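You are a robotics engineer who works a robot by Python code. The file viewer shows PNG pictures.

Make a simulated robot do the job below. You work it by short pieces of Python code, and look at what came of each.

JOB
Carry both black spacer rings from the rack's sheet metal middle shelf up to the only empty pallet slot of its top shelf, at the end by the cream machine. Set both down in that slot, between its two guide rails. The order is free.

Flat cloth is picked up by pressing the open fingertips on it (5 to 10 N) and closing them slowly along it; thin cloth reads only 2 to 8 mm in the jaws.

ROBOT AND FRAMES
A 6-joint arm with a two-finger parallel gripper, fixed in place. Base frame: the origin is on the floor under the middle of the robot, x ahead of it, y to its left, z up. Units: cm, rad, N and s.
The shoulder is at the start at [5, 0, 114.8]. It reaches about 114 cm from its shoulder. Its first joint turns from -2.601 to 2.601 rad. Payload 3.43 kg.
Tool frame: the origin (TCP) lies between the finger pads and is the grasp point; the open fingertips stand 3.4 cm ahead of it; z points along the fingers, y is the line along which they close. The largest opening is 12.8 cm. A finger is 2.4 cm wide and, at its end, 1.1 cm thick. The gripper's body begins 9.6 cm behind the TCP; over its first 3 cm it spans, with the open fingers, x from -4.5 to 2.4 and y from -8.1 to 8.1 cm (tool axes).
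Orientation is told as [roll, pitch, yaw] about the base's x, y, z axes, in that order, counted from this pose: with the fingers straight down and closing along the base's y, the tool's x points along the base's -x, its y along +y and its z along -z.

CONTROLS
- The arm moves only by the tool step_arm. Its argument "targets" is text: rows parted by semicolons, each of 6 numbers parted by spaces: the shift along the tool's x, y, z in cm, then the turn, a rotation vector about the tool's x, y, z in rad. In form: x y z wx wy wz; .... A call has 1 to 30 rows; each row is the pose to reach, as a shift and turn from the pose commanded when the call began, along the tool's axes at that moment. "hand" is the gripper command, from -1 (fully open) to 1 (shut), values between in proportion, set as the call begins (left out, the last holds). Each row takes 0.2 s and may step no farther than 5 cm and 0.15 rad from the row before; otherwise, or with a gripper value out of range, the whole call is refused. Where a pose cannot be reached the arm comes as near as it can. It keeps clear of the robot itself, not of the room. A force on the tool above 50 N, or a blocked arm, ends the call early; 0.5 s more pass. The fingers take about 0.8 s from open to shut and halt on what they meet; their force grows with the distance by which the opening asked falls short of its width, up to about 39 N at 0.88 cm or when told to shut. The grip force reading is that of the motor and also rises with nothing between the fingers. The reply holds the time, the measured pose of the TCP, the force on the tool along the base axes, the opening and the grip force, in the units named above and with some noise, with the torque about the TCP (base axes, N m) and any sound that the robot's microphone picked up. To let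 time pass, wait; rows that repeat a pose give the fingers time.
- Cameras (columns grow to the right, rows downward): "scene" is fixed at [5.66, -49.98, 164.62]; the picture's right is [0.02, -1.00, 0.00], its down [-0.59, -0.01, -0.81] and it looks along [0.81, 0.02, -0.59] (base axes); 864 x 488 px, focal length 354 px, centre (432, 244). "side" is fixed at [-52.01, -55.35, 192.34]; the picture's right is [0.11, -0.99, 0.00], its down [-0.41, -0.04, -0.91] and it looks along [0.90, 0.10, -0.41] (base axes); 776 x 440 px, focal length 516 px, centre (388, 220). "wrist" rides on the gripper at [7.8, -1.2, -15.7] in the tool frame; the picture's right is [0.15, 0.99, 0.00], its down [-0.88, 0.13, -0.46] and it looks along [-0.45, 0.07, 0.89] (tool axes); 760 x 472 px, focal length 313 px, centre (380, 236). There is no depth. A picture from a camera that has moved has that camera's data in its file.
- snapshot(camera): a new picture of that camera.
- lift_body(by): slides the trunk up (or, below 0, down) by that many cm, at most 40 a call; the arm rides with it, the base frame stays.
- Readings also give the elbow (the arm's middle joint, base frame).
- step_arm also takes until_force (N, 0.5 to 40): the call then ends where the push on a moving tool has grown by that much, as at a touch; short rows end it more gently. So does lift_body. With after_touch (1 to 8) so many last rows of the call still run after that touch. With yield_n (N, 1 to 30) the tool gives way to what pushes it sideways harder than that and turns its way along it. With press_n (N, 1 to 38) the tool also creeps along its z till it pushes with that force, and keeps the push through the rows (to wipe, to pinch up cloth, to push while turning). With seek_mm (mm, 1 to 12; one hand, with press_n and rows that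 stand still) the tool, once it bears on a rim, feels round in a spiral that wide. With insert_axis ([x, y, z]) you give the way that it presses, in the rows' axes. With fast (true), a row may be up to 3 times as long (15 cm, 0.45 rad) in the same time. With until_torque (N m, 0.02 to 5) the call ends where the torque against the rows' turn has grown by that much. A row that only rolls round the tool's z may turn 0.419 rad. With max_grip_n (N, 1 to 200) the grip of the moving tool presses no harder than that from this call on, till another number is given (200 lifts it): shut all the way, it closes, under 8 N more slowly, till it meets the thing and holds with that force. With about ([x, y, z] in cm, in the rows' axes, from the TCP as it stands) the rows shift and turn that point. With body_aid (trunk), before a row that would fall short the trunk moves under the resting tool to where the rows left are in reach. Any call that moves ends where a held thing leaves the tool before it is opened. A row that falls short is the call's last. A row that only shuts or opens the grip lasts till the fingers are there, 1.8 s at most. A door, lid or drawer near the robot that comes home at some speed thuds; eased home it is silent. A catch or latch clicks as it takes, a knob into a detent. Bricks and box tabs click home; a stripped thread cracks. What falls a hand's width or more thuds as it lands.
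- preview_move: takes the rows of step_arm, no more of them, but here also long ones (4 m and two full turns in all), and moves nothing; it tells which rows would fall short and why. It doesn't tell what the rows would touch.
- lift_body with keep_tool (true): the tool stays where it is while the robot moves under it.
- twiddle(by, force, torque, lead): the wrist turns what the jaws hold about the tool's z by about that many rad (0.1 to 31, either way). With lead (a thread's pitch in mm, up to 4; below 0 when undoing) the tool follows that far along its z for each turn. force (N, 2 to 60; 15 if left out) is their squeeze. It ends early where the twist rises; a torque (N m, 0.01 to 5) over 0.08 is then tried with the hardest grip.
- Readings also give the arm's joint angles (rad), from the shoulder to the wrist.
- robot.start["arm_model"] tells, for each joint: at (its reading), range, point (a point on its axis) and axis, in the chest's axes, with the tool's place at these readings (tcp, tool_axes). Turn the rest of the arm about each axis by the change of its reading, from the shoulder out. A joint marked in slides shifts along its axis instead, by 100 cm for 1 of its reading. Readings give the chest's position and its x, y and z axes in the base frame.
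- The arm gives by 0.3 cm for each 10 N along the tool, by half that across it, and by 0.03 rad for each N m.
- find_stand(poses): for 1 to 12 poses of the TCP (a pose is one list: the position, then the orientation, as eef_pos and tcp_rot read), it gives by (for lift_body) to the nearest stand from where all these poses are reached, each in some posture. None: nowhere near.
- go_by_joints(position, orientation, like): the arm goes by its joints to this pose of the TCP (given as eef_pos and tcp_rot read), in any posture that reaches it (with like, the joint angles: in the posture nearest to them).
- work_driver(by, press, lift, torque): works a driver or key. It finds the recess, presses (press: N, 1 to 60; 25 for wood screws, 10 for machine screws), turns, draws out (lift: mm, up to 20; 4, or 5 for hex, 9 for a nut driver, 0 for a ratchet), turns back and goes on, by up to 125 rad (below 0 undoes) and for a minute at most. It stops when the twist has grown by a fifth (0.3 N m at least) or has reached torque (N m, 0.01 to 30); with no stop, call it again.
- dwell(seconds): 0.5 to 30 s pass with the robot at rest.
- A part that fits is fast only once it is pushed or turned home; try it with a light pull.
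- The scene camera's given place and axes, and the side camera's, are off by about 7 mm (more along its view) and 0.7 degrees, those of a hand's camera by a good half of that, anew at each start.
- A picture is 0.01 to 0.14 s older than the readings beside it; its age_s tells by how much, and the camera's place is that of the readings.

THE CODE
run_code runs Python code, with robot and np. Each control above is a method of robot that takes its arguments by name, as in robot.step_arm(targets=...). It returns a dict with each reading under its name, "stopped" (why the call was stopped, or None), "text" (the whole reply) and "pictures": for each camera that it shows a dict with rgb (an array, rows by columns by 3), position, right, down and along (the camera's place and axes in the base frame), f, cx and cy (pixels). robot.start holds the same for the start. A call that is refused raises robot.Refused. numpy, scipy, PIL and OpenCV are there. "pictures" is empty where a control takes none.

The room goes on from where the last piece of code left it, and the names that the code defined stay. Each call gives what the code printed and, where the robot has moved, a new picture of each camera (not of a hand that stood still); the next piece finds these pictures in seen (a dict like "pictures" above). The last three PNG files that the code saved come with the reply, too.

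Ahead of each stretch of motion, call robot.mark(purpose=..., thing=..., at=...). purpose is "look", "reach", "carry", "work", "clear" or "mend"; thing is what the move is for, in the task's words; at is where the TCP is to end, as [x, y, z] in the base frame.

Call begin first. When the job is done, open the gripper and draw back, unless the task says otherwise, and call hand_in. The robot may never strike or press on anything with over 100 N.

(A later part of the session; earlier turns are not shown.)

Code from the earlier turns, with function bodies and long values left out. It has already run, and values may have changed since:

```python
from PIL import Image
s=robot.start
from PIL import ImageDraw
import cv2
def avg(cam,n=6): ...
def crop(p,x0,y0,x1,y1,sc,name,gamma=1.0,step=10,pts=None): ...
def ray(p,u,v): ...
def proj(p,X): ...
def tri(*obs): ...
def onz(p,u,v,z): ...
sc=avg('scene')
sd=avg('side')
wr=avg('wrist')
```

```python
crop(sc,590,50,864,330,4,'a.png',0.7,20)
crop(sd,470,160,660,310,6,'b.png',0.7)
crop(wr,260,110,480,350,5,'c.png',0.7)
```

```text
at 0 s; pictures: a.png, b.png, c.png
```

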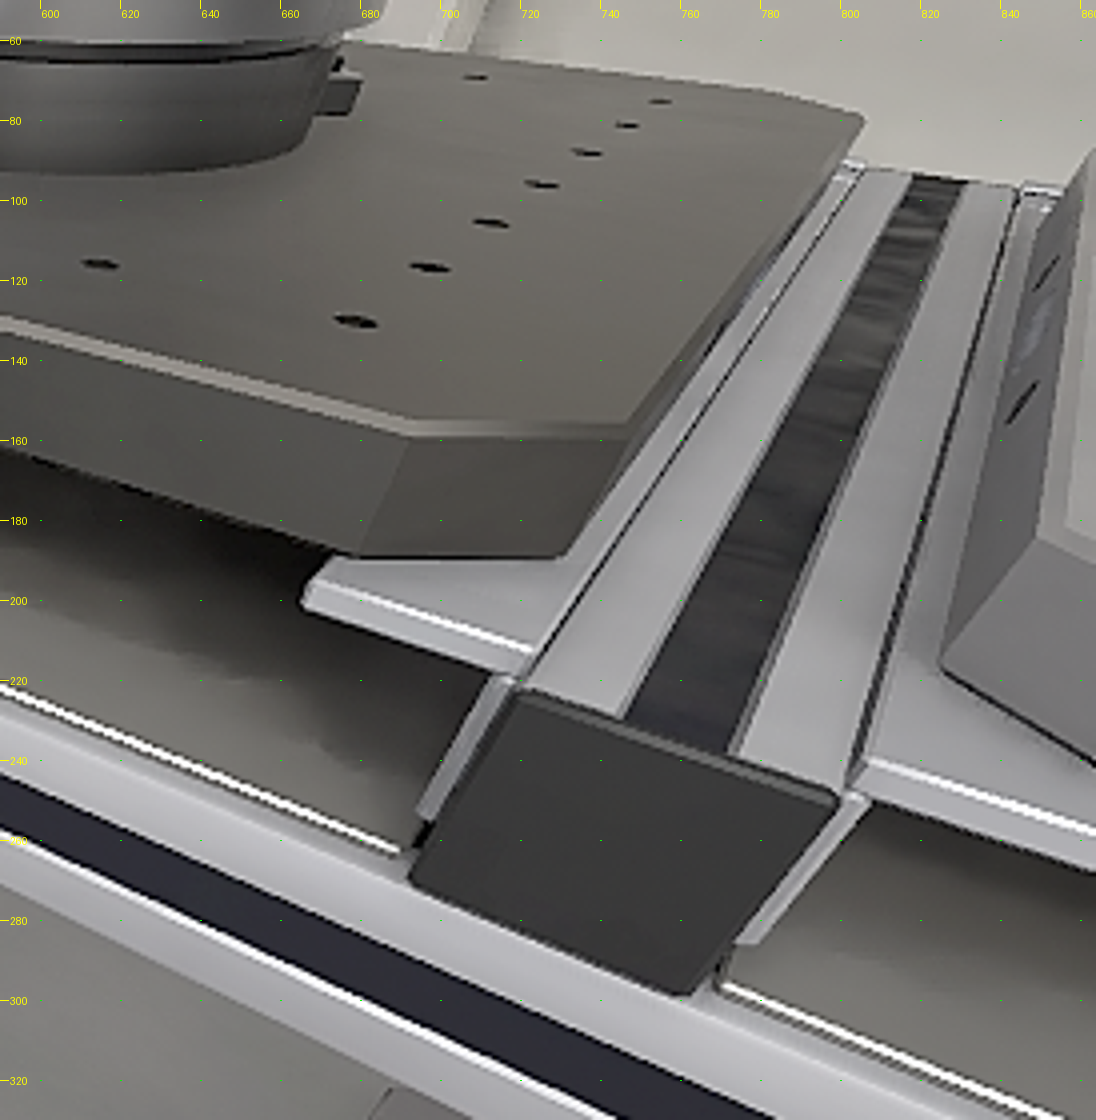

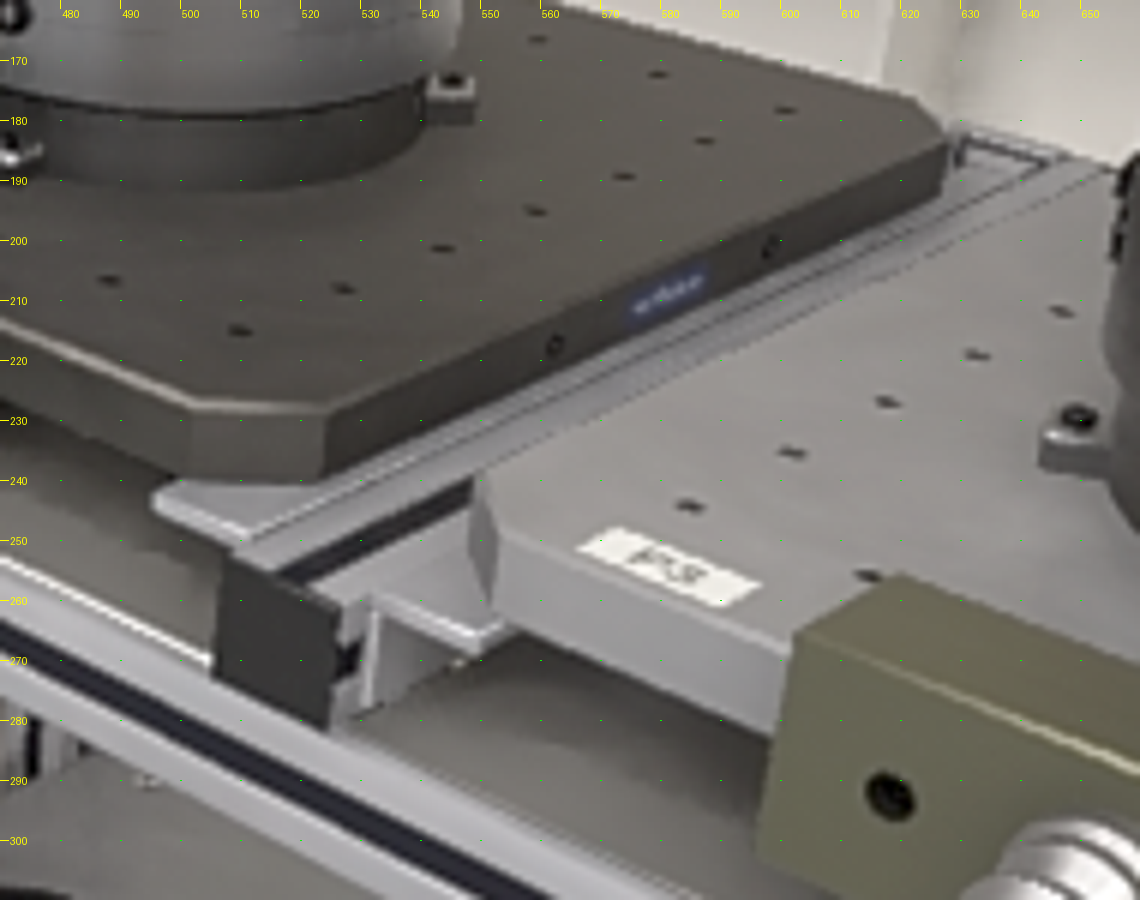

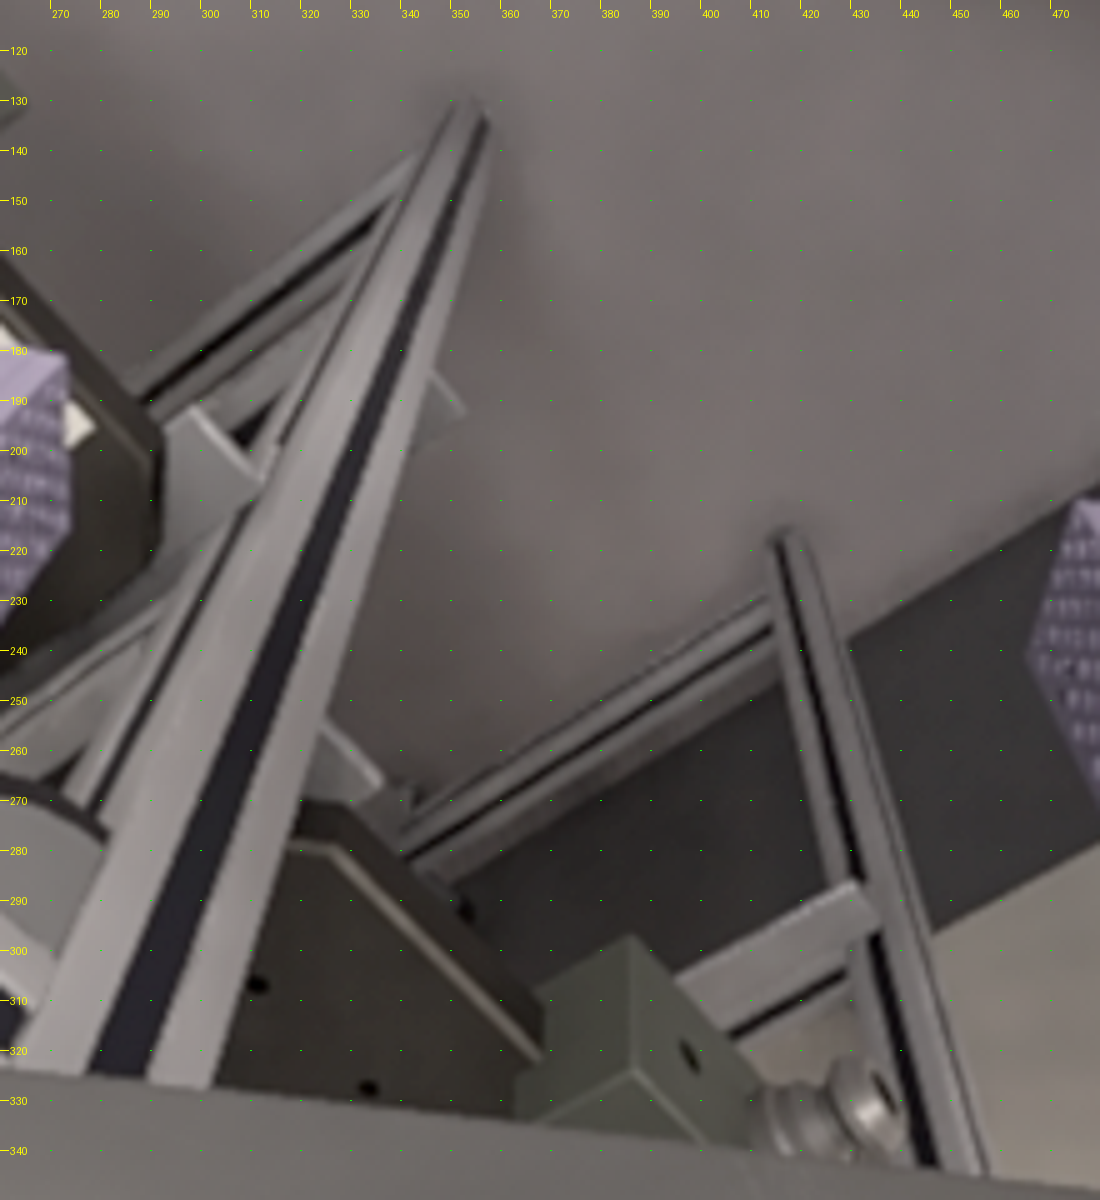

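```python
from scipy.optimize import least_squares
from scipy.spatial.transform import Rotation as Rot
L={
'tri_t':dict(sc=(251.7,7.3),sd=(283.3,104.2)),'tri_l':dict(sc=(242.7,30.2),sd=(274.7,119.7)),'tri_r':dict(sc=(271,28.2),sd=(293.7,116.3)),
'rs1':dict(sc=(256,61.7),sd=(285.4,145.2)),'rs2':dict(sc=(322.5,53.7),sd=(332,135.8)),'rs3':dict(sc=(376.3,46.7),sd=(373,127.7)),
'e1tl':dict(sc=(215.3,52.5),sd=(259.3,139.5)),'e2tl':dict(sc=(332,92.5),sd=(349.3,180)),'e2br':dict(sc=(353,128),sd=(360.5,201)),
'e1br':dict(sc=(228.8,75.6),sd=(267,155.7)),
'railc':dict(sc=(327,85),sd=(345,175.7)),
'e3tl':dict(sc=(719,222.5),sd=(507,252.5)),'e3tr':dict(sc=(799.5,250),sd=(526.5,261)),'e3bl':dict(sc=(692,269.5),sd=(505.2,272.5)),'e3br':dict(sc=(762,299),sd=(524.7,282)),
'h1':dict(sc=(678.7,130.2),sd=(510,215)),'h2':dict(sc=(697.5,116.7),sd=(527.2,208)),'h3':dict(sc=(712.7,105.5),sd=(543.7,201.3)),'h4':dict(sc=(725.5,96),sd=(559.2,195)),
'h5':dict(sc=(736.5,88),sd=(574,189.2)),'h6':dict(sc=(746.7,81.2),sd=(587.3,183.4)),'h7':dict(sc=(755,75.2),sd=(600.8,178.3)),'h8':dict(sc=(615,115.8),sd=(488.2,206.7)),'h9':dict(sc=(708.7,69.2),sd=(579.7,172.3)),
'mscrew':dict(sc=(397.7,330),sd=(380.2,350)),'mcorner':dict(sc=(378.8,325.2),sd=(366,345.6)),
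'lh1':dict(sc=(423.5,391),sd=(412.8,412.1)),'lh2':dict(sc=(437.9,404.9),wr=(229.7,183.3)),
'fh1':dict(sc=(437.5,265.2),sd=(409.6,309.2)),'fh2':dict(sc=(449,272.4),sd=(419.5,315.4)),
'b1':dict(sc=(433.3,418),wr=(228,158.7)),'b2':dict(sc=(487,472.3),wr=(124.5,51)),'bh1':dict(sc=(428,448.1),wr=(243.3,116.1)),'bh2':dict(sc=(460.9,483.5),wr=(183.8,49)),'lstud':dict(sc=(430.3,480),wr=(236,63)),
'lab1':dict(sc=(420.3,413.3),wr=(258.3,173.3)),'lab2':dict(sc=(408.5,401.3),wr=(279,195.3)),
'gs1':dict(sc=(325.2,338.4),sd=(332.1,336.3),wr=(243.5,349.5)),'gs2':dict(sc=(341.4,338.7),sd=(342.9,337),wr=(128.5,337.5)),'gs3':dict(sc=(269.5,337.8),sd=(295.7,333.7),wr=(599.5,387)),
'sph':dict(sc=(287.9,254.5),sd=(317.8,274.7)),
'ft1':dict(sc=(363.7,384.8),sd=(353.3,383.2)),'ft2':dict(sc=(283.5,384.2),sd=(295,379)),
'f1':dict(wr=(273,181)),'f2':dict(wr=(274,215)),'f3':dict(wr=(474.5,210.5)),'f4':dict(wr=(465.5,242)),
'stud2':dict(sc=(432,127),sd=(402.5,209.7)),'blkh':dict(sc=(507.7,130.3),sd=(436.2,212.6)),'blkc':dict(sc=(546,99),sd=(448.5,202)),'blkb':dict(sc=(532,175),sd=(447.7,233)),
}
known={'sph':([41.89,-30.5,135.95],0.15),'ft1':([40.75,-37.44,108.0],0.15),'ft2':([40.75,-23.56,108.0],0.15),
'f1':([40.69,-36.89,107.95],0.1),'f2':([43.09,-36.89,107.95],0.1),'f3':([40.69,-24.11,107.95],0.1),'f4':([43.09,-24.11,107.95],0.1)}
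samez=[['h%d'%i for i in range(1,10)],['rs1','rs2','rs3'],['e1tl','e2tl','e3tl','e3tr'],['e1br','e2br','e3bl','e3br'],['tri_l','tri_r'],['lh1','lh2','lab1','lab2'],['b1','b2'],['bh1','bh2'],['fh1','fh2'],['gs1','gs2','gs3']]
cams={'sc':sc,'sd':sd,'wr':wr}
def adj(p,d):
    q=dict(p);R=Rot.from_rotvec(d[3:6]).as_matrix()
    q['position']=p['position']+d[:3]
    for k in('right','down','along'):q[k]=R@p[k]
    return q
names=list(L)
X0=[]
for n in names:
    X0.append(known[n][0] if n in known else tri(*[(cams[c],*uv) for c,uv in L[n].items()])[0])
def res(x):
    C={c:adj(cams[c],x[6*i:6*i+6]) for i,c in enumerate(cams)}
    X=dict(zip(names,x[18:].reshape(-1,3)));r=[]
    for i,c in enumerate(cams):
        k=0.55 if c=='wr' else 1
        r+=list(x[6*i:6*i+3]/(0.6*k))+list(x[6*i+3:6*i+6]/(0.009*k))
    for n in names:
        for c,uv in L[n].items(): r+=list((proj(C[c],X[n])[0]-uv)/0.5)
    for n,(p,sg) in known.items(): r+=list((X[n]-p)/sg)
    for g in samez:
        z=np.array([X[n][2] for n in g]); r+=list((z-z.mean())/0.07)
    return np.array(r)
sol=least_squares(res,np.r_[np.zeros(18),np.ravel(X0)],loss='soft_l1')
print(sol.cost,len(sol.fun)-len(sol.x));print(np.round(sol.x[:18].reshape(3,6),4))
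C={c:adj(cams[c],sol.x[6*i:6*i+6]) for i,c in enumerate(cams)}
XL=dict(zip(names,sol.x[18:].reshape(-1,3)))
cov=np.linalg.inv(sol.jac.T@sol.jac);sg=np.sqrt(np.diag(cov))[18:].reshape(-1,3)
for i,n in enumerate(names): print(n,np.round(XL[n],1),np.round(sg[i],1),[np.round(proj(C[c],XL[n])[0]-uv,1) for c,uv in L[n].items()])
```

```text
77.73931291012946 105
[[ 5.355e-01  5.406e-01 -2.497e-01 -6.000e-03  9.100e-03 -8.400e-03]
 [ 1.177e-01 -4.478e-01  2.328e-01  4.800e-03  1.000e-04 -9.000e-04]
 [-1.223e-01  5.752e-01 -4.634e-01 -6.800e-03 -3.400e-03  1.100e-03]]
tri_t [102.5  -7.1 159.4] [1.3 0.6 0.3] [array([ 0.1, -0. ]), array([-0.1,  0.1])]
tri_l [100.3  -4.6 155.1] [1.3 0.6 0.3] [array([0.1, 0. ]), array([-0.1,  0. ])]
tri_r [105.3  -9.2 155.1] [1.4 0.6 0.3] [array([-0., -0.]), array([0.1, 0. ])]
rs1 [ 89.3 -10.9 150.4] [1.2 0.5 0.3] [array([-0.1, -0. ]), array([ 0.2, -0.1])]
rs2 [100.4 -22.2 150.4] [1.4 0.5 0.3] [array([ 0.1, -0.1]), array([-0.1,  0.1])]
rs3 [111.5 -33.4 150.4] [1.6 0.4 0.3] [array([0. , 0.3]), array([-0. , -0.2])]
e1tl [ 87.6  -3.7 152.3] [1.  0.5 0.2] [array([ 0.1, -0. ]), array([-0.2,  0.1])]
e2tl [ 56.4 -35.4 152.3] [0.6 0.2 0.2] [array([ 0. , -0.4]), array([-0.1,  0.7])]
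e2br [ 53.7 -38.2 148.5] [0.5 0.2 0.2] [array([ 0.1, -0.3]), array([-0.1,  0.5])]
e1br [ 85.   -6.5 148.5] [0.9 0.5 0.2] [array([0.1, 0.1]), array([-0.1, -0.1])]
railc [ 59.1 -34.  152.6] [1.1 0.3 0.3] [array([-0.2,  0.2]), array([ 0.5, -0.3])]
e3tl [ 25.  -67.2 152.3] [0.3 0.2 0.2] [array([-0. ,  0.1]), array([ 0.1, -0.3])]
e3tr [ 22.3 -70.  152.3] [0.3 0.2 0.2] [array([-0., -0.]), array([0. , 0.1])]
e3bl [ 25.  -67.3 148.5] [0.3 0.2 0.2] [array([-0., -0.]), array([0. , 0.1])]
e3br [ 22.3 -70.1 148.4] [0.3 0.2 0.2] [array([ 0.1, -0.1]), array([-0.1,  0.1])]
h1 [ 33.9 -68.4 155.1] [0.3 0.2 0.2] [array([-0., -0.]), array([0. , 0.1])]
h2 [ 37.4 -71.9 155.2] [0.3 0.3 0.2] [array([-0.,  0.]), array([0.1, 0. ])]
h3 [ 41.  -75.4 155.1] [0.4 0.3 0.2] [array([-0.,  0.]), array([0., 0.])]
h4 [ 44.6 -79.  155.1] [0.4 0.3 0.2] [array([-0., -0.]), array([0., 0.])]
h5 [ 48.2 -82.5 155.1] [0.4 0.3 0.2] [array([ 0.1, -0. ]), array([-0.1, -0.1])]
h6 [ 51.5 -85.9 155.2] [0.4 0.3 0.2] [array([-0.1, -0.1]), array([0.1, 0.3])]
h7 [ 55.2 -89.5 155.1] [0.4 0.3 0.2] [array([ 0. , -0.1]), array([-0.,  0.])]
h8 [ 37.4 -64.8 155.2] [0.4 0.2 0.2] [array([-0. ,  0.1]), array([ 0.1, -0.1])]
h9 [ 58.9 -86.  155.1] [0.5 0.3 0.2] [array([ 0.1, -0.1]), array([-0.2, -0.1])]
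mscrew [ 52.4 -42.3 108.6] [0.6 0.2 0.6] [array([0.2, 0. ]), array([-0.2, -0. ])]
mcorner [ 53.1 -38.6 109.2] [0.6 0.2 0.6] [array([0.3, 0. ]), array([-0.5, -0.1])]
lh1 [ 54.4 -47.3  83.8] [0.4 0.3 0.7] [array([ 0.8, -0.6]), array([-12.9,   7. ])]
lh2 [ 50.7 -50.7  83.8] [0.3 0.2 0.7] [array([-0.2,  0.1]), array([-0.1,  0.1])]
fh1 [ 77.5 -50.  104.4] [1.4 0.4 1.1] [array([-0.9,  0.2]), array([ 6.1, -0.2])]
fh2 [ 74.6 -53.  104.4] [1.4 0.4 1.1] [array([-0.8,  0.3]), array([ 5.8, -0.3])]
b1 [ 46.5 -49.7  85.8] [0.2 0.2 0.6] [array([0.2, 0. ]), array([0.1, 0. ])]
b2 [ 35.8 -60.5  85.8] [0.2 0.2 0.5] [array([-0. , -0.2]), array([-0. , -0.1])]
bh1 [ 41.4 -48.6  83. ] [0.2 0.1 0.6] [array([ 0., -0.]), array([ 0., -0.])]
bh2 [ 34.7 -55.3  83. ] [0.2 0.2 0.6] [array([-0.2,  0.2]), array([-0.1,  0.1])]
lstud [ 35.3 -49.2  83. ] [0.2 0.2 0.6] [array([-0.,  0.]), array([-0.,  0.])]
lab1 [ 48.6 -46.6  83.8] [0.3 0.1 0.7] [array([-0.2,  0. ]), array([-0.1,  0. ])]
lab2 [ 51.5 -43.7  83.8] [0.3 0.1 0.7] [array([-0. ,  0.1]), array([-0. ,  0.1])]
gs1 [ 39.7 -33.4 121.7] [0.1 0.1 0.2] [array([-0.1,  0. ]), array([ 0.2, -0.1]), array([-0., -0.])]
gs2 [ 39.7 -35.8 121.8] [0.1 0.1 0.2] [array([-0. , -0.1]), array([ 0.1, -0.2]), array([ 0., -0.])]
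gs3 [ 39.7 -25.1 121.7] [0.1 0.1 0.2] [array([-0. ,  0.1]), array([0.1, 0.4]), array([0., 0.])]
sph [ 41.8 -30.5 135.9] [0.1 0.1 0.1] [array([ 0. , -0.3]), array([-0. ,  0.5])]
ft1 [ 40.8 -37.4 108. ] [0.1 0.1 0.1] [array([0.1, 0.2]), array([-0.1, -0.5])]
ft2 [ 40.7 -23.5 108. ] [0.1 0.1 0.1] [array([ 0.2, -0. ]), array([-0.1, -0.2])]
f1 [ 40.7 -37.  108. ] [0.1 0.1 0.1] [array([ 0.1, -0. ])]
f2 [ 43.  -36.9 107.9] [0.1 0.1 0.1] [array([0.1, 0.1])]
f3 [ 40.8 -24.1 108. ] [0.1 0.1 0.1] [array([ 0. , -0.1])]
f4 [ 43.1 -24.1 108. ] [0.1 0.1 0.1] [array([-0.1, -0. ])]
stud2 [ 35.8 -49.1 154.6] [1.1 0.1 0.4] [array([-0.1, -0. ]), array([0.1, 0.1])]
blkh [ 35.  -55.3 154.6] [0.6 0.2 0.3] [array([0., 0.]), array([-0. , -0.1])]
blkc [ 33.2 -57.4 157.6] [0.4 0.2 0.2] [array([0., 0.]), array([-0. , -0.1])]
blkb [ 33.6 -57.5 151.4] [0.5 0.2 0.3] [array([0. , 0.2]), array([ 0. , -0.5])]
at 0 s; pictures: none, as the robot has not moved
```

```python
for n in('lh1','fh1','fh2'): L.pop(n)
L['lh2']['sd']=(412.8,412.1)
samez=[[n for n in g if n in L] for g in samez];samez=[g for g in samez if len(g)>1]
L['lh2'].pop('sd')
names=list(L)
sol=least_squares(res,np.r_[sol.x[:18],np.ravel([XL[n] for n in names])],loss='soft_l1')
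print(sol.cost,np.round(sol.x[:18].reshape(3,6),4))
CD={c:sol.x[6*i:6*i+6] for i,c in enumerate(cams)}
C={c:adj(cams[c],CD[c]) for c in cams}
XL=dict(zip(names,sol.x[18:].reshape(-1,3)))
U=XL['e1tl']-XL['e3tr'];U[2]=0;U/=np.linalg.norm(U);W=np.array([U[1],-U[0],0]);Z=np.array([0,0,1.])
O=XL['e2br'].copy();O[2]=0
print(U,W,O)
def rk(X): X=np.asarray(X)-O;return np.array([X@U,X@W,X@Z]).T
def bs(u,w,z): return O+u*U+w*W+z*Z
for n in names: print(n,np.round(XL[n],1),np.round(rk(XL[n]),1))
print('shoulder',rk([5,0,114.8]),'tcp',rk(s['eef_pos']))
# ring contours
from scipy.ndimage import map_coordinates
def contours(p,box,thr=None):
    x0,y0,x1,y1=box
    g=p['rgb'][y0:y1,x0:x1].astype(np.float32).mean(2)
    G=cv2.resize(g,None,fx=6,fy=6,interpolation=cv2.INTER_CUBIC)
    m=(G<(thr or 45)).astype(np.uint8)
    cs,h=cv2.findContours(m,cv2.RETR_CCOMP,cv2.CHAIN_APPROX_NONE)
    i=max([k for k in range(len(cs)) if h[0][k][3]>=0],key=lambda k:cv2.contourArea(cs[k]))
    o=h[0][i][3]
    f=lambda c:(c[:,0,:]+0.5)/6+[x0,y0]
    return f(cs[o]),f(cs[i])
ang=np.linspace(0,2*np.pi,180,endpoint=False);dirs=np.stack([np.cos(ang),np.sin(ang)],1)[::5]
def circ(c,r,z): return np.stack([c[0]+r*np.cos(ang),c[1]+r*np.sin(ang),np.full_like(ang,z)],1)
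def sdist(poly,pts):
    pl=poly.astype(np.float32).reshape(-1,1,2)
    return np.array([cv2.pointPolygonTest(pl,(float(a),float(b)),True) for a,b in pts])
def ringres(x,obs):
    cx,cy,z0,h,ro,ri=x;r=[]
    for p,(co,ci) in obs:
        m=np.vstack([proj(p,circ((cx,cy),ro,z0)),proj(p,circ((cx,cy),ro,z0+h))])
        r+=list((m@dirs.T).max(0)-(co@dirs.T).max(0))
        pts=ci[::max(1,len(ci)//30)]
        r+=list(np.minimum(sdist(proj(p,circ((cx,cy),ri,z0)),pts),sdist(proj(p,circ((cx,cy),ri,z0+h)),pts)))
    return np.array(r)
obsA=[(C['sc'],contours(sc,(440,338,520,412))),(C['sd'],contours(sd,(410,355,470,404)))]
obsB=[(C['sc'],contours(sc,(475,258,540,310))),(C['sd'],contours(sd,(446,302,500,342)))]
for obs,c in((obsA,(42,-57)),(obsB,(66,-66))):
    f=least_squares(ringres,[*c,109,1.5,5.5,3.5],args=(obs,),diff_step=1e-4,loss='soft_l1',f_scale=0.3)
    print(np.round(f.x,2),np.std(f.fun),rk(f.x[:3]))
```

```text
13.065199304004992 [[ 4.249e-01  5.684e-01 -2.232e-01 -5.900e-03  9.000e-03 -1.100e-02]
 [ 6.610e-02 -4.042e-01  1.647e-01  5.600e-03 -5.000e-04 -2.400e-03]
 [-1.390e-01  4.803e-01 -4.789e-01 -1.900e-03 -4.600e-03  2.400e-03]]
[0.70458913 0.7096155  0.        ] [ 0.7096155  -0.70458913  0.        ] [ 53.6571565 -38.316492    0.       ]
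tri_t [102.8  -7.2 159.4] [ 56.7  12.9 159.4]
tri_l [100.6  -4.7 155.1] [ 57.    9.6 155.1]
tri_r [105.6  -9.3 155.1] [ 57.2  16.4 155.1]
rs1 [ 89.5 -10.9 150.4] [ 44.7   6.2 150.4]
rs2 [100.6 -22.3 150.4] [ 44.4  22.1 150.4]
rs3 [111.8 -33.6 150.4] [ 44.3  37.9 150.4]
e1tl [ 87.8  -3.8 152.4] [ 4.850e+01 -1.000e-01  1.524e+02]
e2tl [ 56.4 -35.5 152.3] [ 4.000e+00 -1.000e-01  1.523e+02]
e2br [ 53.7 -38.3 148.5] [  0.    0.  148.5]
e1br [ 85.1  -6.6 148.5] [ 44.7  -0.  148.5]
railc [ 59.  -34.1 152.6] [  6.8   0.9 152.6]
e3tl [ 24.9 -67.3 152.4] [-4.080e+01 -1.000e-01  1.524e+02]
e3tr [ 22.1 -70.  152.4] [-4.470e+01 -1.000e-01  1.524e+02]
e3bl [ 24.9 -67.3 148.5] [-40.8  -0.  148.5]
e3br [ 22.1 -70.1 148.5] [-44.8   0.  148.5]
h1 [ 33.8 -68.4 155.2] [-35.4   7.1 155.2]
h2 [ 37.2 -71.9 155.2] [-35.4  12.  155.2]
h3 [ 40.8 -75.4 155.2] [-35.4  17.  155.2]
h4 [ 44.4 -79.  155.2] [-35.4  22.  155.2]
h5 [ 47.9 -82.5 155.2] [-35.4  27.1 155.2]
h6 [ 51.2 -85.9 155.2] [-35.5  31.8 155.2]
h7 [ 54.8 -89.5 155.2] [-35.5  36.9 155.2]
h8 [ 37.2 -64.9 155.2] [-30.4   7.1 155.2]
h9 [ 58.5 -86.  155.2] [-30.4  37.1 155.2]
mscrew [ 52.2 -42.4 108.7] [ -3.9   1.9 108.7]
mcorner [ 52.9 -38.7 109.3] [ -0.8  -0.3 109.3]
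lh2 [ 51.  -50.8  83.1] [-10.7   6.9  83.1]
b1 [ 46.7 -49.8  85.3] [-13.    3.1  85.3]
b2 [ 35.9 -60.6  85.3] [-28.3   3.1  85.3]
bh1 [ 41.5 -48.6  82.5] [-15.9  -1.4  82.5]
bh2 [ 34.8 -55.4  82.5] [-25.4  -1.3  82.5]
lstud [ 35.4 -49.2  82.5] [-20.6  -5.3  82.5]
lab1 [ 48.9 -46.6  83.1] [-9.3  2.5 83.1]
lab2 [ 51.8 -43.7  83.1] [-5.1  2.5 83.1]
gs1 [ 39.7 -33.4 121.7] [ -6.4 -13.4 121.7]
gs2 [ 39.7 -35.8 121.8] [ -8.1 -11.7 121.8]
gs3 [ 39.7 -25.1 121.7] [ -0.5 -19.2 121.7]
sph [ 41.9 -30.5 135.9] [ -2.8 -13.9 135.9]
ft1 [ 40.7 -37.5 107.9] [ -8.5  -9.8 107.9]
ft2 [ 40.7 -23.5 108. ] [  1.3 -19.6 108. ]
f1 [ 40.7 -37.  108. ] [ -8.1 -10.1 108. ]
f2 [ 43.  -36.9 107.9] [ -6.5  -8.5 107.9]
f3 [ 40.8 -24.1 108. ] [  1.  -19.2 108. ]
f4 [ 43.1 -24.  108. ] [  2.7 -17.5 108. ]
stud2 [ 35.7 -49.1 154.6] [-20.4  -5.1 154.6]
blkh [ 34.9 -55.3 154.7] [-25.3  -1.3 154.7]
blkc [ 33.1 -57.4 157.6] [-28.1  -1.1 157.6]
blkb [ 33.4 -57.6 151.4] [-27.9  -0.8 151.4]
shoulder [ -7.09332665 -61.52525624 114.8       ] tcp [ -2.74430662 -13.85757196 111.35      ]
[ 42.   -57.7  108.81   1.36   5.64   3.54] 0.20557152949978735 [-21.96729506   5.38423773 108.81326916]
[ 65.61 -66.2  108.66   1.5    5.63   3.49] 0.22003789674165308 [-11.36547969  28.12766585 108.65626064]
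at 0 s; pictures: none, as the robot has not moved
```

```python
def onw(p,u,v,w):
    o,d=ray(p,u,v);return rk(o+d*(w-(o-O)@W)/(d@W))
def onu(p,u,v,uu):
    o,d=ray(p,u,v);return rk(o+d*(uu-(o-O)@U)/(d@U))
print('beam underside',onw(C['sc'],341.5,148.5,0),onw(C['sc'],280,118.5,0),onw(C['sd'],348.5,212.5,0),onw(C['sc'],600,283,0))
print('post',onw(C['sc'],352,215,0),onw(C['sc'],364,215,0),onw(C['wr'],302,326,0),onw(C['wr'],268,322,0))
print('far rail edge',rk(onz(C['sd'],274,143.7,152.5)),rk(onz(C['sc'],235.5,55.5,152.5)))
print('mid stud',onw(C['sd'],294.5,268.5,-5.2))
print('slot back corner',rk(onz(C['sd'],388,130,148.6)))
R0=np.diag([-1.,1,-1])
def Rof(rpy): return Rot.from_euler('xyz',rpy).as_matrix()@R0
SH=np.array([5.03,0.11])
TILT=np.radians(25)
def cyl(az,D,z): return np.array([SH[0]+D*np.cos(az),SH[1]+D*np.sin(az),z])
def tocyl(p): d=np.array(p[:2])-SH;return np.arctan2(d[1],d[0]),np.hypot(*d),p[2]
boxes={'mid':((-90,0),(0,45),(104.5,108.7)),'top':((-90,48.6),(0,45),(144.4,148.6)),'post':((-0.5,4.2),(-0.2,4),(0,145)),'post2':((44.5,48.6),(0,4),(0,145)),
'side':((0,4),(0,45),(100,120)),'rail1':((-3,7),(0,45),(148.5,152.7)),'rail2':((41.5,48.6),(0,45),(148.5,152.7)),'pal2':((-40.5,-0.4),(2,42),(152,155.3)),
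'blk2':((-28.3,-12.8),(-1.4,3),(151,157.7)),'stud2':((-22.5,-18.3),(-5.4,0),(152.5,156.8)),'chuck':((-31,-10),(11,33),(155,178)),
'midpal':((4,44.5),(-1.4,45),(110,140)),'midstud':((22,26.6),(-5.4,0),(115,124)),'mach':((56.5,100),(-150,60),(0,250))}
def toolpts(gap=12.8):
    P=[]
    for sgn in(-1,1):
        for z in np.linspace(-9.6,3.4,14):
            for x in(-1.2,1.2):
                for y in(gap/2,gap/2+(1.1 if z>0.6 else 1.7)):P.append((x,sgn*y,z))
    nf=len(P)
    for z in(-9.6,-12.6,-16):
        for x in(-4.5,-1,2.6):
            for y in np.linspace(-8.5,8.5,9):P.append((x,y,z))
    for x in(6,10):
        for y in(-3,1):
            for z in(-18.5,-14):P.append((x,y,z))
    return np.array(P),nf
def bdist(Q,b):
    lo=np.array([a[0] for a in b]);hi=np.array([a[1] for a in b])
    return np.linalg.norm(np.maximum(0,np.maximum(lo-Q,Q-hi)),axis=1)
def check(poses,shz,ring=None,verbose=True):
    TP,nf=toolpts()
    for i,(p,R) in enumerate(poses):
        wc=p-24.6*R[:,2];sh=np.r_[SH,shz];d=wc-sh;r=np.linalg.norm(d);e=np.degrees(np.arcsin(d[2]/r));wa=np.degrees(np.arccos(d@R[:,2]/r))
        G={'fing':(TP[:nf]@R.T+p,0),'body':(TP[nf:]@R.T+p,0),'wrist':(np.array([wc,wc+6*R[:,2]]),4.2),'arm':(sh+np.outer(np.linspace(0,1-6/r,30),d),6)}
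        if ring is not None:G['ring']=(ring@R.T+p,0)
        out=[]
        for g,(Q,rad) in G.items():
            Q=rk(Q);m=min((bdist(Q,b).min()-rad,k) for k,b in boxes.items());out.append(f'{g}:{m[0]:.1f}({m[1]})')
        print(i,np.round(rk(p),1),f'r={r:.1f} e={e:.1f} wa={wa:.0f}',' '.join(out))
from scipy.interpolate import PchipInterpolator,CubicSpline
def path(keys,vmax=3.5,wmax=0.12,acc=1.2,n=None):
    # keys: az,D,z,tilt,yaw
    K=np.array(keys,float);Pk=np.array([cyl(*k[:3]) for k in K])
    ds=np.maximum(np.linalg.norm(np.diff(Pk,axis=0),axis=1),np.linalg.norm(np.diff(K[:,3:],axis=0),axis=1)*vmax/wmax)
    t=np.r_[0,np.cumsum(ds)];f=PchipInterpolator(t,K);T=np.linspace(0,t[-1],600);F=f(T)
    Pd=np.array([cyl(*k[:3]) for k in F])
    S=np.r_[0,np.cumsum(np.maximum(np.linalg.norm(np.diff(Pd,axis=0),axis=1),np.linalg.norm(np.diff(F[:,3:],axis=0),axis=1)*vmax/wmax))]
    for n in range(1,200):
        v=np.minimum(vmax,acc*np.minimum(np.arange(1,n+1),np.arange(n,0,-1))-acc*0.3)
        if v.sum()>=S[-1]:break
    ss=np.cumsum(v)/v.sum()*S[-1]
    return [(cyl(*k[:3]),Rof([0,-k[3],k[4]])) for k in f(np.interp(ss,S,T))]
def rows(poses,base):
    p0,Rb=base
    return '; '.join(' '.join(f'{a:.4f}' for a in np.r_[Rb.T@(p-p0),Rot.from_matrix(Rb.T@R).as_rotvec()]) for p,R in poses)
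def pose_of(r): return np.array(r['eef_pos'],float),Rof(r['tcp_rot'])
def key_of(pose):
    p,R=pose;e=Rot.from_matrix(R@R0).as_euler('xyz');return [*tocyl(p),-e[1],e[2]]
A=np.array([42.0,-57.7,108.75]);B=np.array([65.6,-66.2,108.7])
DZ=3.4*np.cos(TILT)+1.2*np.sin(TILT);DR=3.4*np.sin(TILT)-1.2*np.cos(TILT)+0.5
print(DZ,DR,tocyl(A),tocyl(B),key_of(pose_of(s)))
azA,DA,_=tocyl(A)
k0=key_of(pose_of(s));k0[2]+=8.5
pre=[azA,DA-DR-2.6,108.75+DZ+5.5,TILT,azA]
PP=path([k0,pre],vmax=4,wmax=0.13)
check(PP,123.3)
print(robot.find_stand(poses=[[*cyl(*pre[:3]),0,-TILT,azA],[*cyl(tocyl(B)[0],tocyl(B)[1]-DR,112.5),0,-TILT,tocyl(B)[0]],[*bs(31.5,10.5,155),0,-TILT,tocyl(bs(31.5,10.5,155))[0]]]))
```

```text
beam underside [3.86411460e+00 2.99927433e-15 1.44461901e+02] [ 2.38243694e+01 -7.13370134e-15  1.44396134e+02] [ 4.89576109e+00 -1.73430290e-14  1.44164558e+02] [-3.56911315e+01  7.43279036e-16  1.43787270e+02]
post [3.74645981e+00 5.97017992e-15 1.32954633e+02] [5.32991005e-02 2.95651472e-15 1.34608115e+02] [ 3.90192548e+00 -9.64467185e-16  1.03872306e+02] [4.73309514e-01 3.89486643e-15 1.06312598e+02]
far rail edge [ 41.56582472   0.97173719 152.5       ] [ 41.03118454   1.21297143 152.5       ]
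mid stud [ 24.30855298  -5.2        122.49831552]
slot back corner [ 44.15692437  44.04404548 148.6       ]
3.5885883900134488 0.8493327454743982 (np.float64(-1.0018317268317913), np.float64(68.62052899825241), np.float64(108.75)) (np.float64(-0.8306069349391508), np.float64(89.80947054737601), np.float64(108.7)) [np.float64(-0.6930280082295287), np.float64(47.91275091246588), np.float64(111.35), np.float64(-0.0), np.float64(0.001)]
0 [ -3.1 -13.4 119.8] r=52.5 e=23.7 wa=113 fing:10.1(post) body:7.0(post) wrist:9.4(top) arm:13.1(post)
1 [ -3.8 -12.4 119.7] r=52.9 e=23.3 wa=112 fing:10.1(mid) body:7.4(post) wrist:8.9(top) arm:12.7(top)
2 [ -5.1 -10.8 119.5] r=53.5 e=22.8 wa=109 fing:9.2(mid) body:7.5(post) wrist:8.1(top) arm:12.0(top)
3 [ -6.9  -8.8 119.3] r=54.1 e=22.1 wa=106 fing:8.3(mid) body:7.4(post) wrist:7.3(top) arm:11.3(top)
4 [ -8.7  -7.  119.1] r=54.7 e=21.5 wa=103 fing:7.6(mid) body:6.6(post) wrist:6.7(top) arm:10.7(top)
5 [-10.7  -5.2 118.8] r=55.2 e=20.8 wa=99 fing:5.8(post) body:5.3(post) wrist:6.2(top) arm:10.3(top)
6 [-12.8  -3.4 118.6] r=55.6 e=20.0 wa=95 fing:5.2(post) body:4.6(post) wrist:5.8(top) arm:9.9(top)
7 [-15.   -1.8 118.4] r=56.0 e=19.3 wa=92 fing:6.3(mid) body:6.0(post) wrist:5.5(top) arm:9.6(top)
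8 [-17.4  -0.2 118.2] r=56.5 e=18.4 wa=88 fing:5.9(mid) body:8.4(post) wrist:5.3(top) arm:9.4(top)
9 [-19.4   1.  118. ] r=56.9 e=17.7 wa=85 fing:5.7(mid) body:9.9(top) wrist:5.1(top) arm:9.2(top)
10 [-20.7   1.7 117.9] r=57.2 e=17.3 wa=83 fing:5.6(mid) body:10.1(top) wrist:5.0(top) arm:9.0(top)
11 [-21.2   2.  117.8] r=57.3 e=17.1 wa=82 fing:5.5(mid) body:10.2(top) wrist:5.0(top) arm:9.0(top)
{'stopped': None, 'text': 'by: None', 'by': None, 'pictures': {}}
at 0 s; pictures: scene, wrist, side
```

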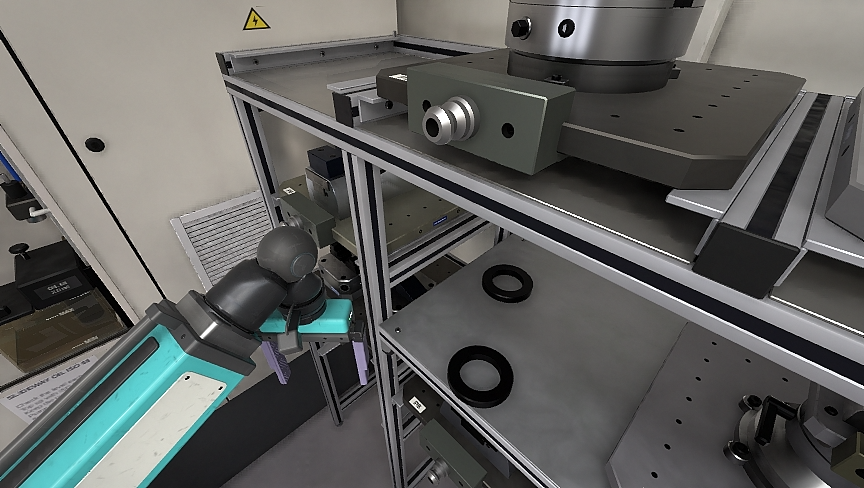

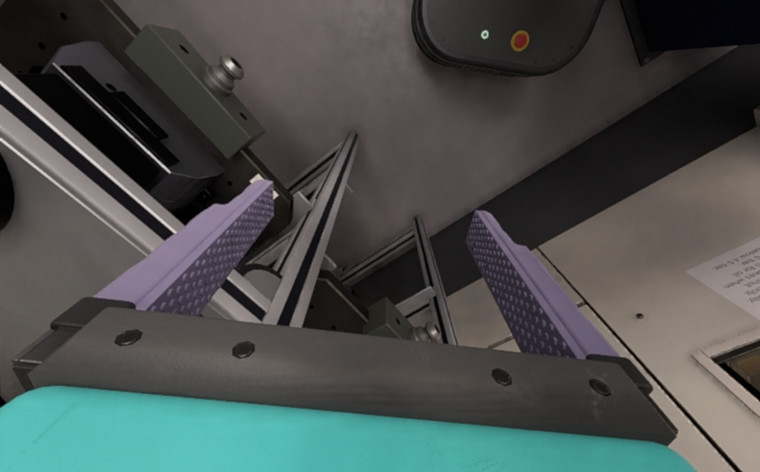

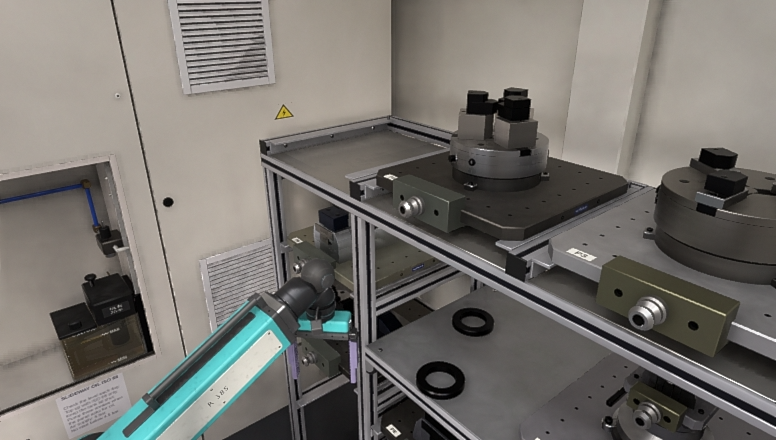

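```python
def fs(*ps): return robot.find_stand(poses=[[float(a) for a in (*p,0,-t,tocyl(p)[0])] for p,t in ps])['by']
for t in (25,30,35):
    t=np.radians(t)
    print(t,'A',fs((np.r_[A[:2],112.5],t)),'B',fs((np.r_[B[:2],112.5],t)),[ (u,w,z,fs((bs(u,w,z),t))) for u,w,z in((31.5,10.5,155),(31.5,10.5,152.3),(31,8,154),(17.5,11,154))])
for t in (25,30):
    p=bs(31.5,10.5,155)
    print(robot.preview_move(targets=rows([(p,Rof([0,-np.radians(t),tocyl(p)[0]]))],pose_of(s)))['text'])
```

```text
0.4363323129985824 A 0.0 B 0.0 [(31.5, 10.5, 155, None), (31.5, 10.5, 152.3, None), (31, 8, 154, None), (17.5, 11, 154, None)]
0.5235987755982988 A 0.0 B 0.0 [(31.5, 10.5, 155, None), (31.5, 10.5, 152.3, None), (31, 8, 154, None), (17.5, 11, 154, None)]
0.6108652381980153 A 0.0 B 0.0 [(31.5, 10.5, 155, None), (31.5, 10.5, 152.3, None), (31, 8, 154, None), (17.5, 11, 154, None)]
would fall short: row 1 (row 1: the arm would meet the robot's body; short by 49.5 cm and 0.419 rad; no clear posture reaches the last pose from here; it does with the tool turned by [-0.157, -0.506, 0.0] rad about the base axes; with body_aid the robot looks for a place from which the rows are in reach)
would fall short: row 1 (row 1: the arm would meet the robot's body; short by 49.2 cm and 0.471 rad; the last pose is in reach with the trunk moved by 5.0 cm; with body_aid the robot looks for a place from which the rows are in reach)
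at 0 s; pictures: scene, wrist, side
```

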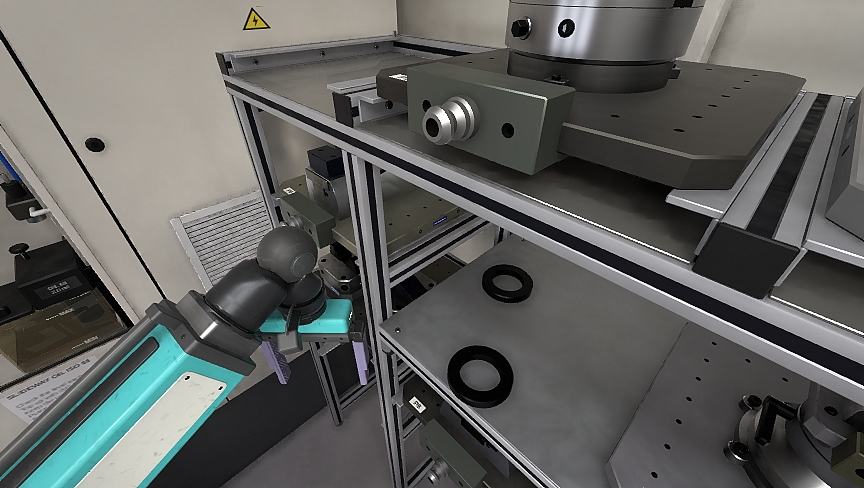

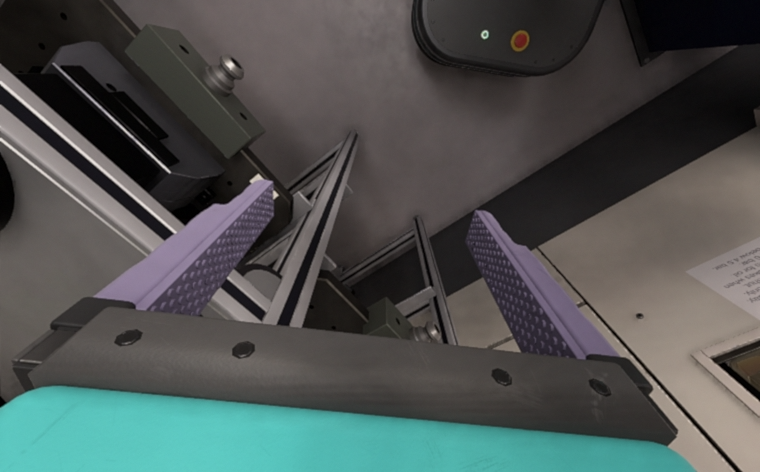

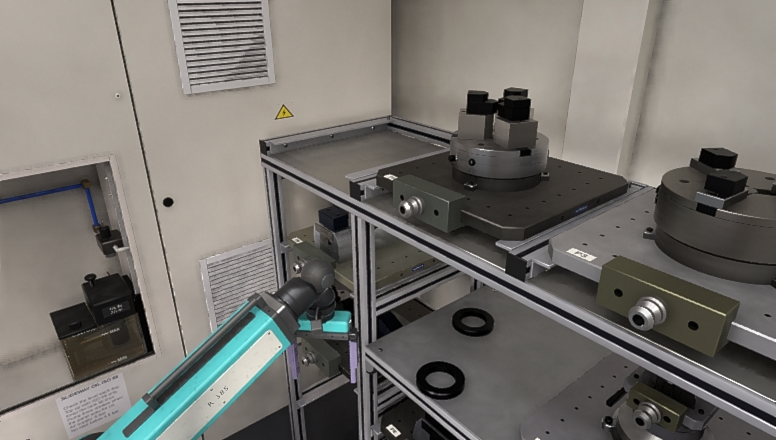

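```python
def sh(poses,dz): return [(p+[0,0,dz],R) for p,R in poses]
def pv(poses,base=None):
    return robot.preview_move(targets=rows(poses,base or pose_of(s)))['text']
def kp(k): return (cyl(*k[:3]),Rof([0,-k[3],k[4]]))
print('approach',pv(sh(PP,-8.5)))
lead=sh([PP[3],PP[7],PP[-1]],-8.5)
for t in (25,30):
  t=np.radians(t)
  for r in (53,58,66,75,85,89.5):
    ps=[]
    es=list(range(18,50,2))
    for e in es:
        e=np.radians(e);az=-0.8
        ps.append(kp([az,r*np.cos(e)+24.6*np.sin(t),114.8+r*np.sin(e)-24.6*np.cos(t),t,az]))
    print(round(t,2),r,pv(lead+ps)[:260])
print([(i+4,e) for i,e in enumerate(es)])
```

```text
approach every row is in reach
0.44 53 would fall short: row 15, 16, 17, 18, 19 (row 15: the arm would meet the robot's body; short by 2.0 cm and 0.0 rad; no clear posture reaches the last pose from here; with body_aid the robot looks for a place from which the rows are in reach)
0.44 58 would fall short: row 15, 16, 17, 18, 19 (row 15: the arm would meet the robot's body; short by 2.2 cm and 0.0 rad; no clear posture reaches the last pose from here; with body_aid the robot looks for a place from which the rows are in reach)
0.44 66 would fall short: row 15, 16, 17, 18, 19 (row 15: the arm would meet the robot's body; short by 2.5 cm and 0.0 rad; no clear posture reaches the last pose from here; it does with the tool turned by [-0.035, -0.506, 0.157] rad about the base axes; with body_aid
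0.44 75 would fall short: row 15, 16, 17, 18, 19 (row 15: the arm would meet the robot's body; short by 2.9 cm and 0.0 rad; no clear posture reaches the last pose from here; it does with the tool turned by [-0.035, -0.506, 0.157] rad about the base axes; with body_aid
0.44 85 would fall short: row 15, 16, 17, 18, 19 (row 15: the arm would meet the robot's body; short by 3.0 cm and 0.0 rad; no clear posture reaches the last pose from here; it does with the tool turned by [-0.035, -0.506, 0.157] rad about the base axes; with body_aid
0.44 89.5 would fall short: row 15, 16, 17, 18, 19 (row 15: the arm would meet the robot's body; short by 3.1 cm and 0.0 rad; no clear posture reaches the last pose from here; it does with the tool turned by [-0.035, -0.506, 0.157] rad about the base axes; with body_aid
0.52 53 would fall short: row 17, 18, 19 (row 17: the arm would meet the robot's body; short by 1.2 cm and 0.0 rad; no clear posture reaches the last pose from here; with body_aid the robot looks for a place from which the rows are in reach)
0.52 58 would fall short: row 17, 18, 19 (row 17: the arm would meet the robot's body; short by 1.3 cm and 0.0 rad; no clear posture reaches the last pose from here; with body_aid the robot looks for a place from which the rows are in reach)
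0.52 66 would fall short: row 17, 18, 19 (row 17: the arm would meet the robot's body; short by 1.2 cm and 0.0 rad; no clear posture reaches the last pose from here; it does with the tool turned by [-0.035, -0.489, 0.192] rad about the base axes; with body_aid the rob
0.52 75 would fall short: row 17, 18, 19 (row 17: the arm would meet the robot's body; short by 1.4 cm and 0.0 rad; no clear posture reaches the last pose from here; it does with the tool turned by [-0.035, -0.489, 0.192] rad about the base axes; with body_aid the rob
0.52 85 would fall short: row 17, 18, 19 (row 17: the arm would meet the robot's body; short by 1.7 cm and 0.0 rad; no clear posture reaches the last pose from here; it does with the tool turned by [-0.035, -0.489, 0.192] rad about the base axes; with body_aid the rob
0.52 89.5 would fall short: row 17, 18, 19 (row 17: the arm would meet the robot's body; short by 1.5 cm and 0.0 rad; no clear posture reaches the last pose from here; it does with the tool turned by [-0.035, -0.489, 0.192] rad about the base axes; with body_aid the rob
[(4, 18), (5, 20), (6, 22), (7, 24), (8, 26), (9, 28), (10, 30), (11, 32), (12, 34), (13, 36), (14, 38), (15, 40), (16, 42), (17, 44), (18, 46), (19, 48)]
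at 0 s; pictures: scene, wrist, side
```

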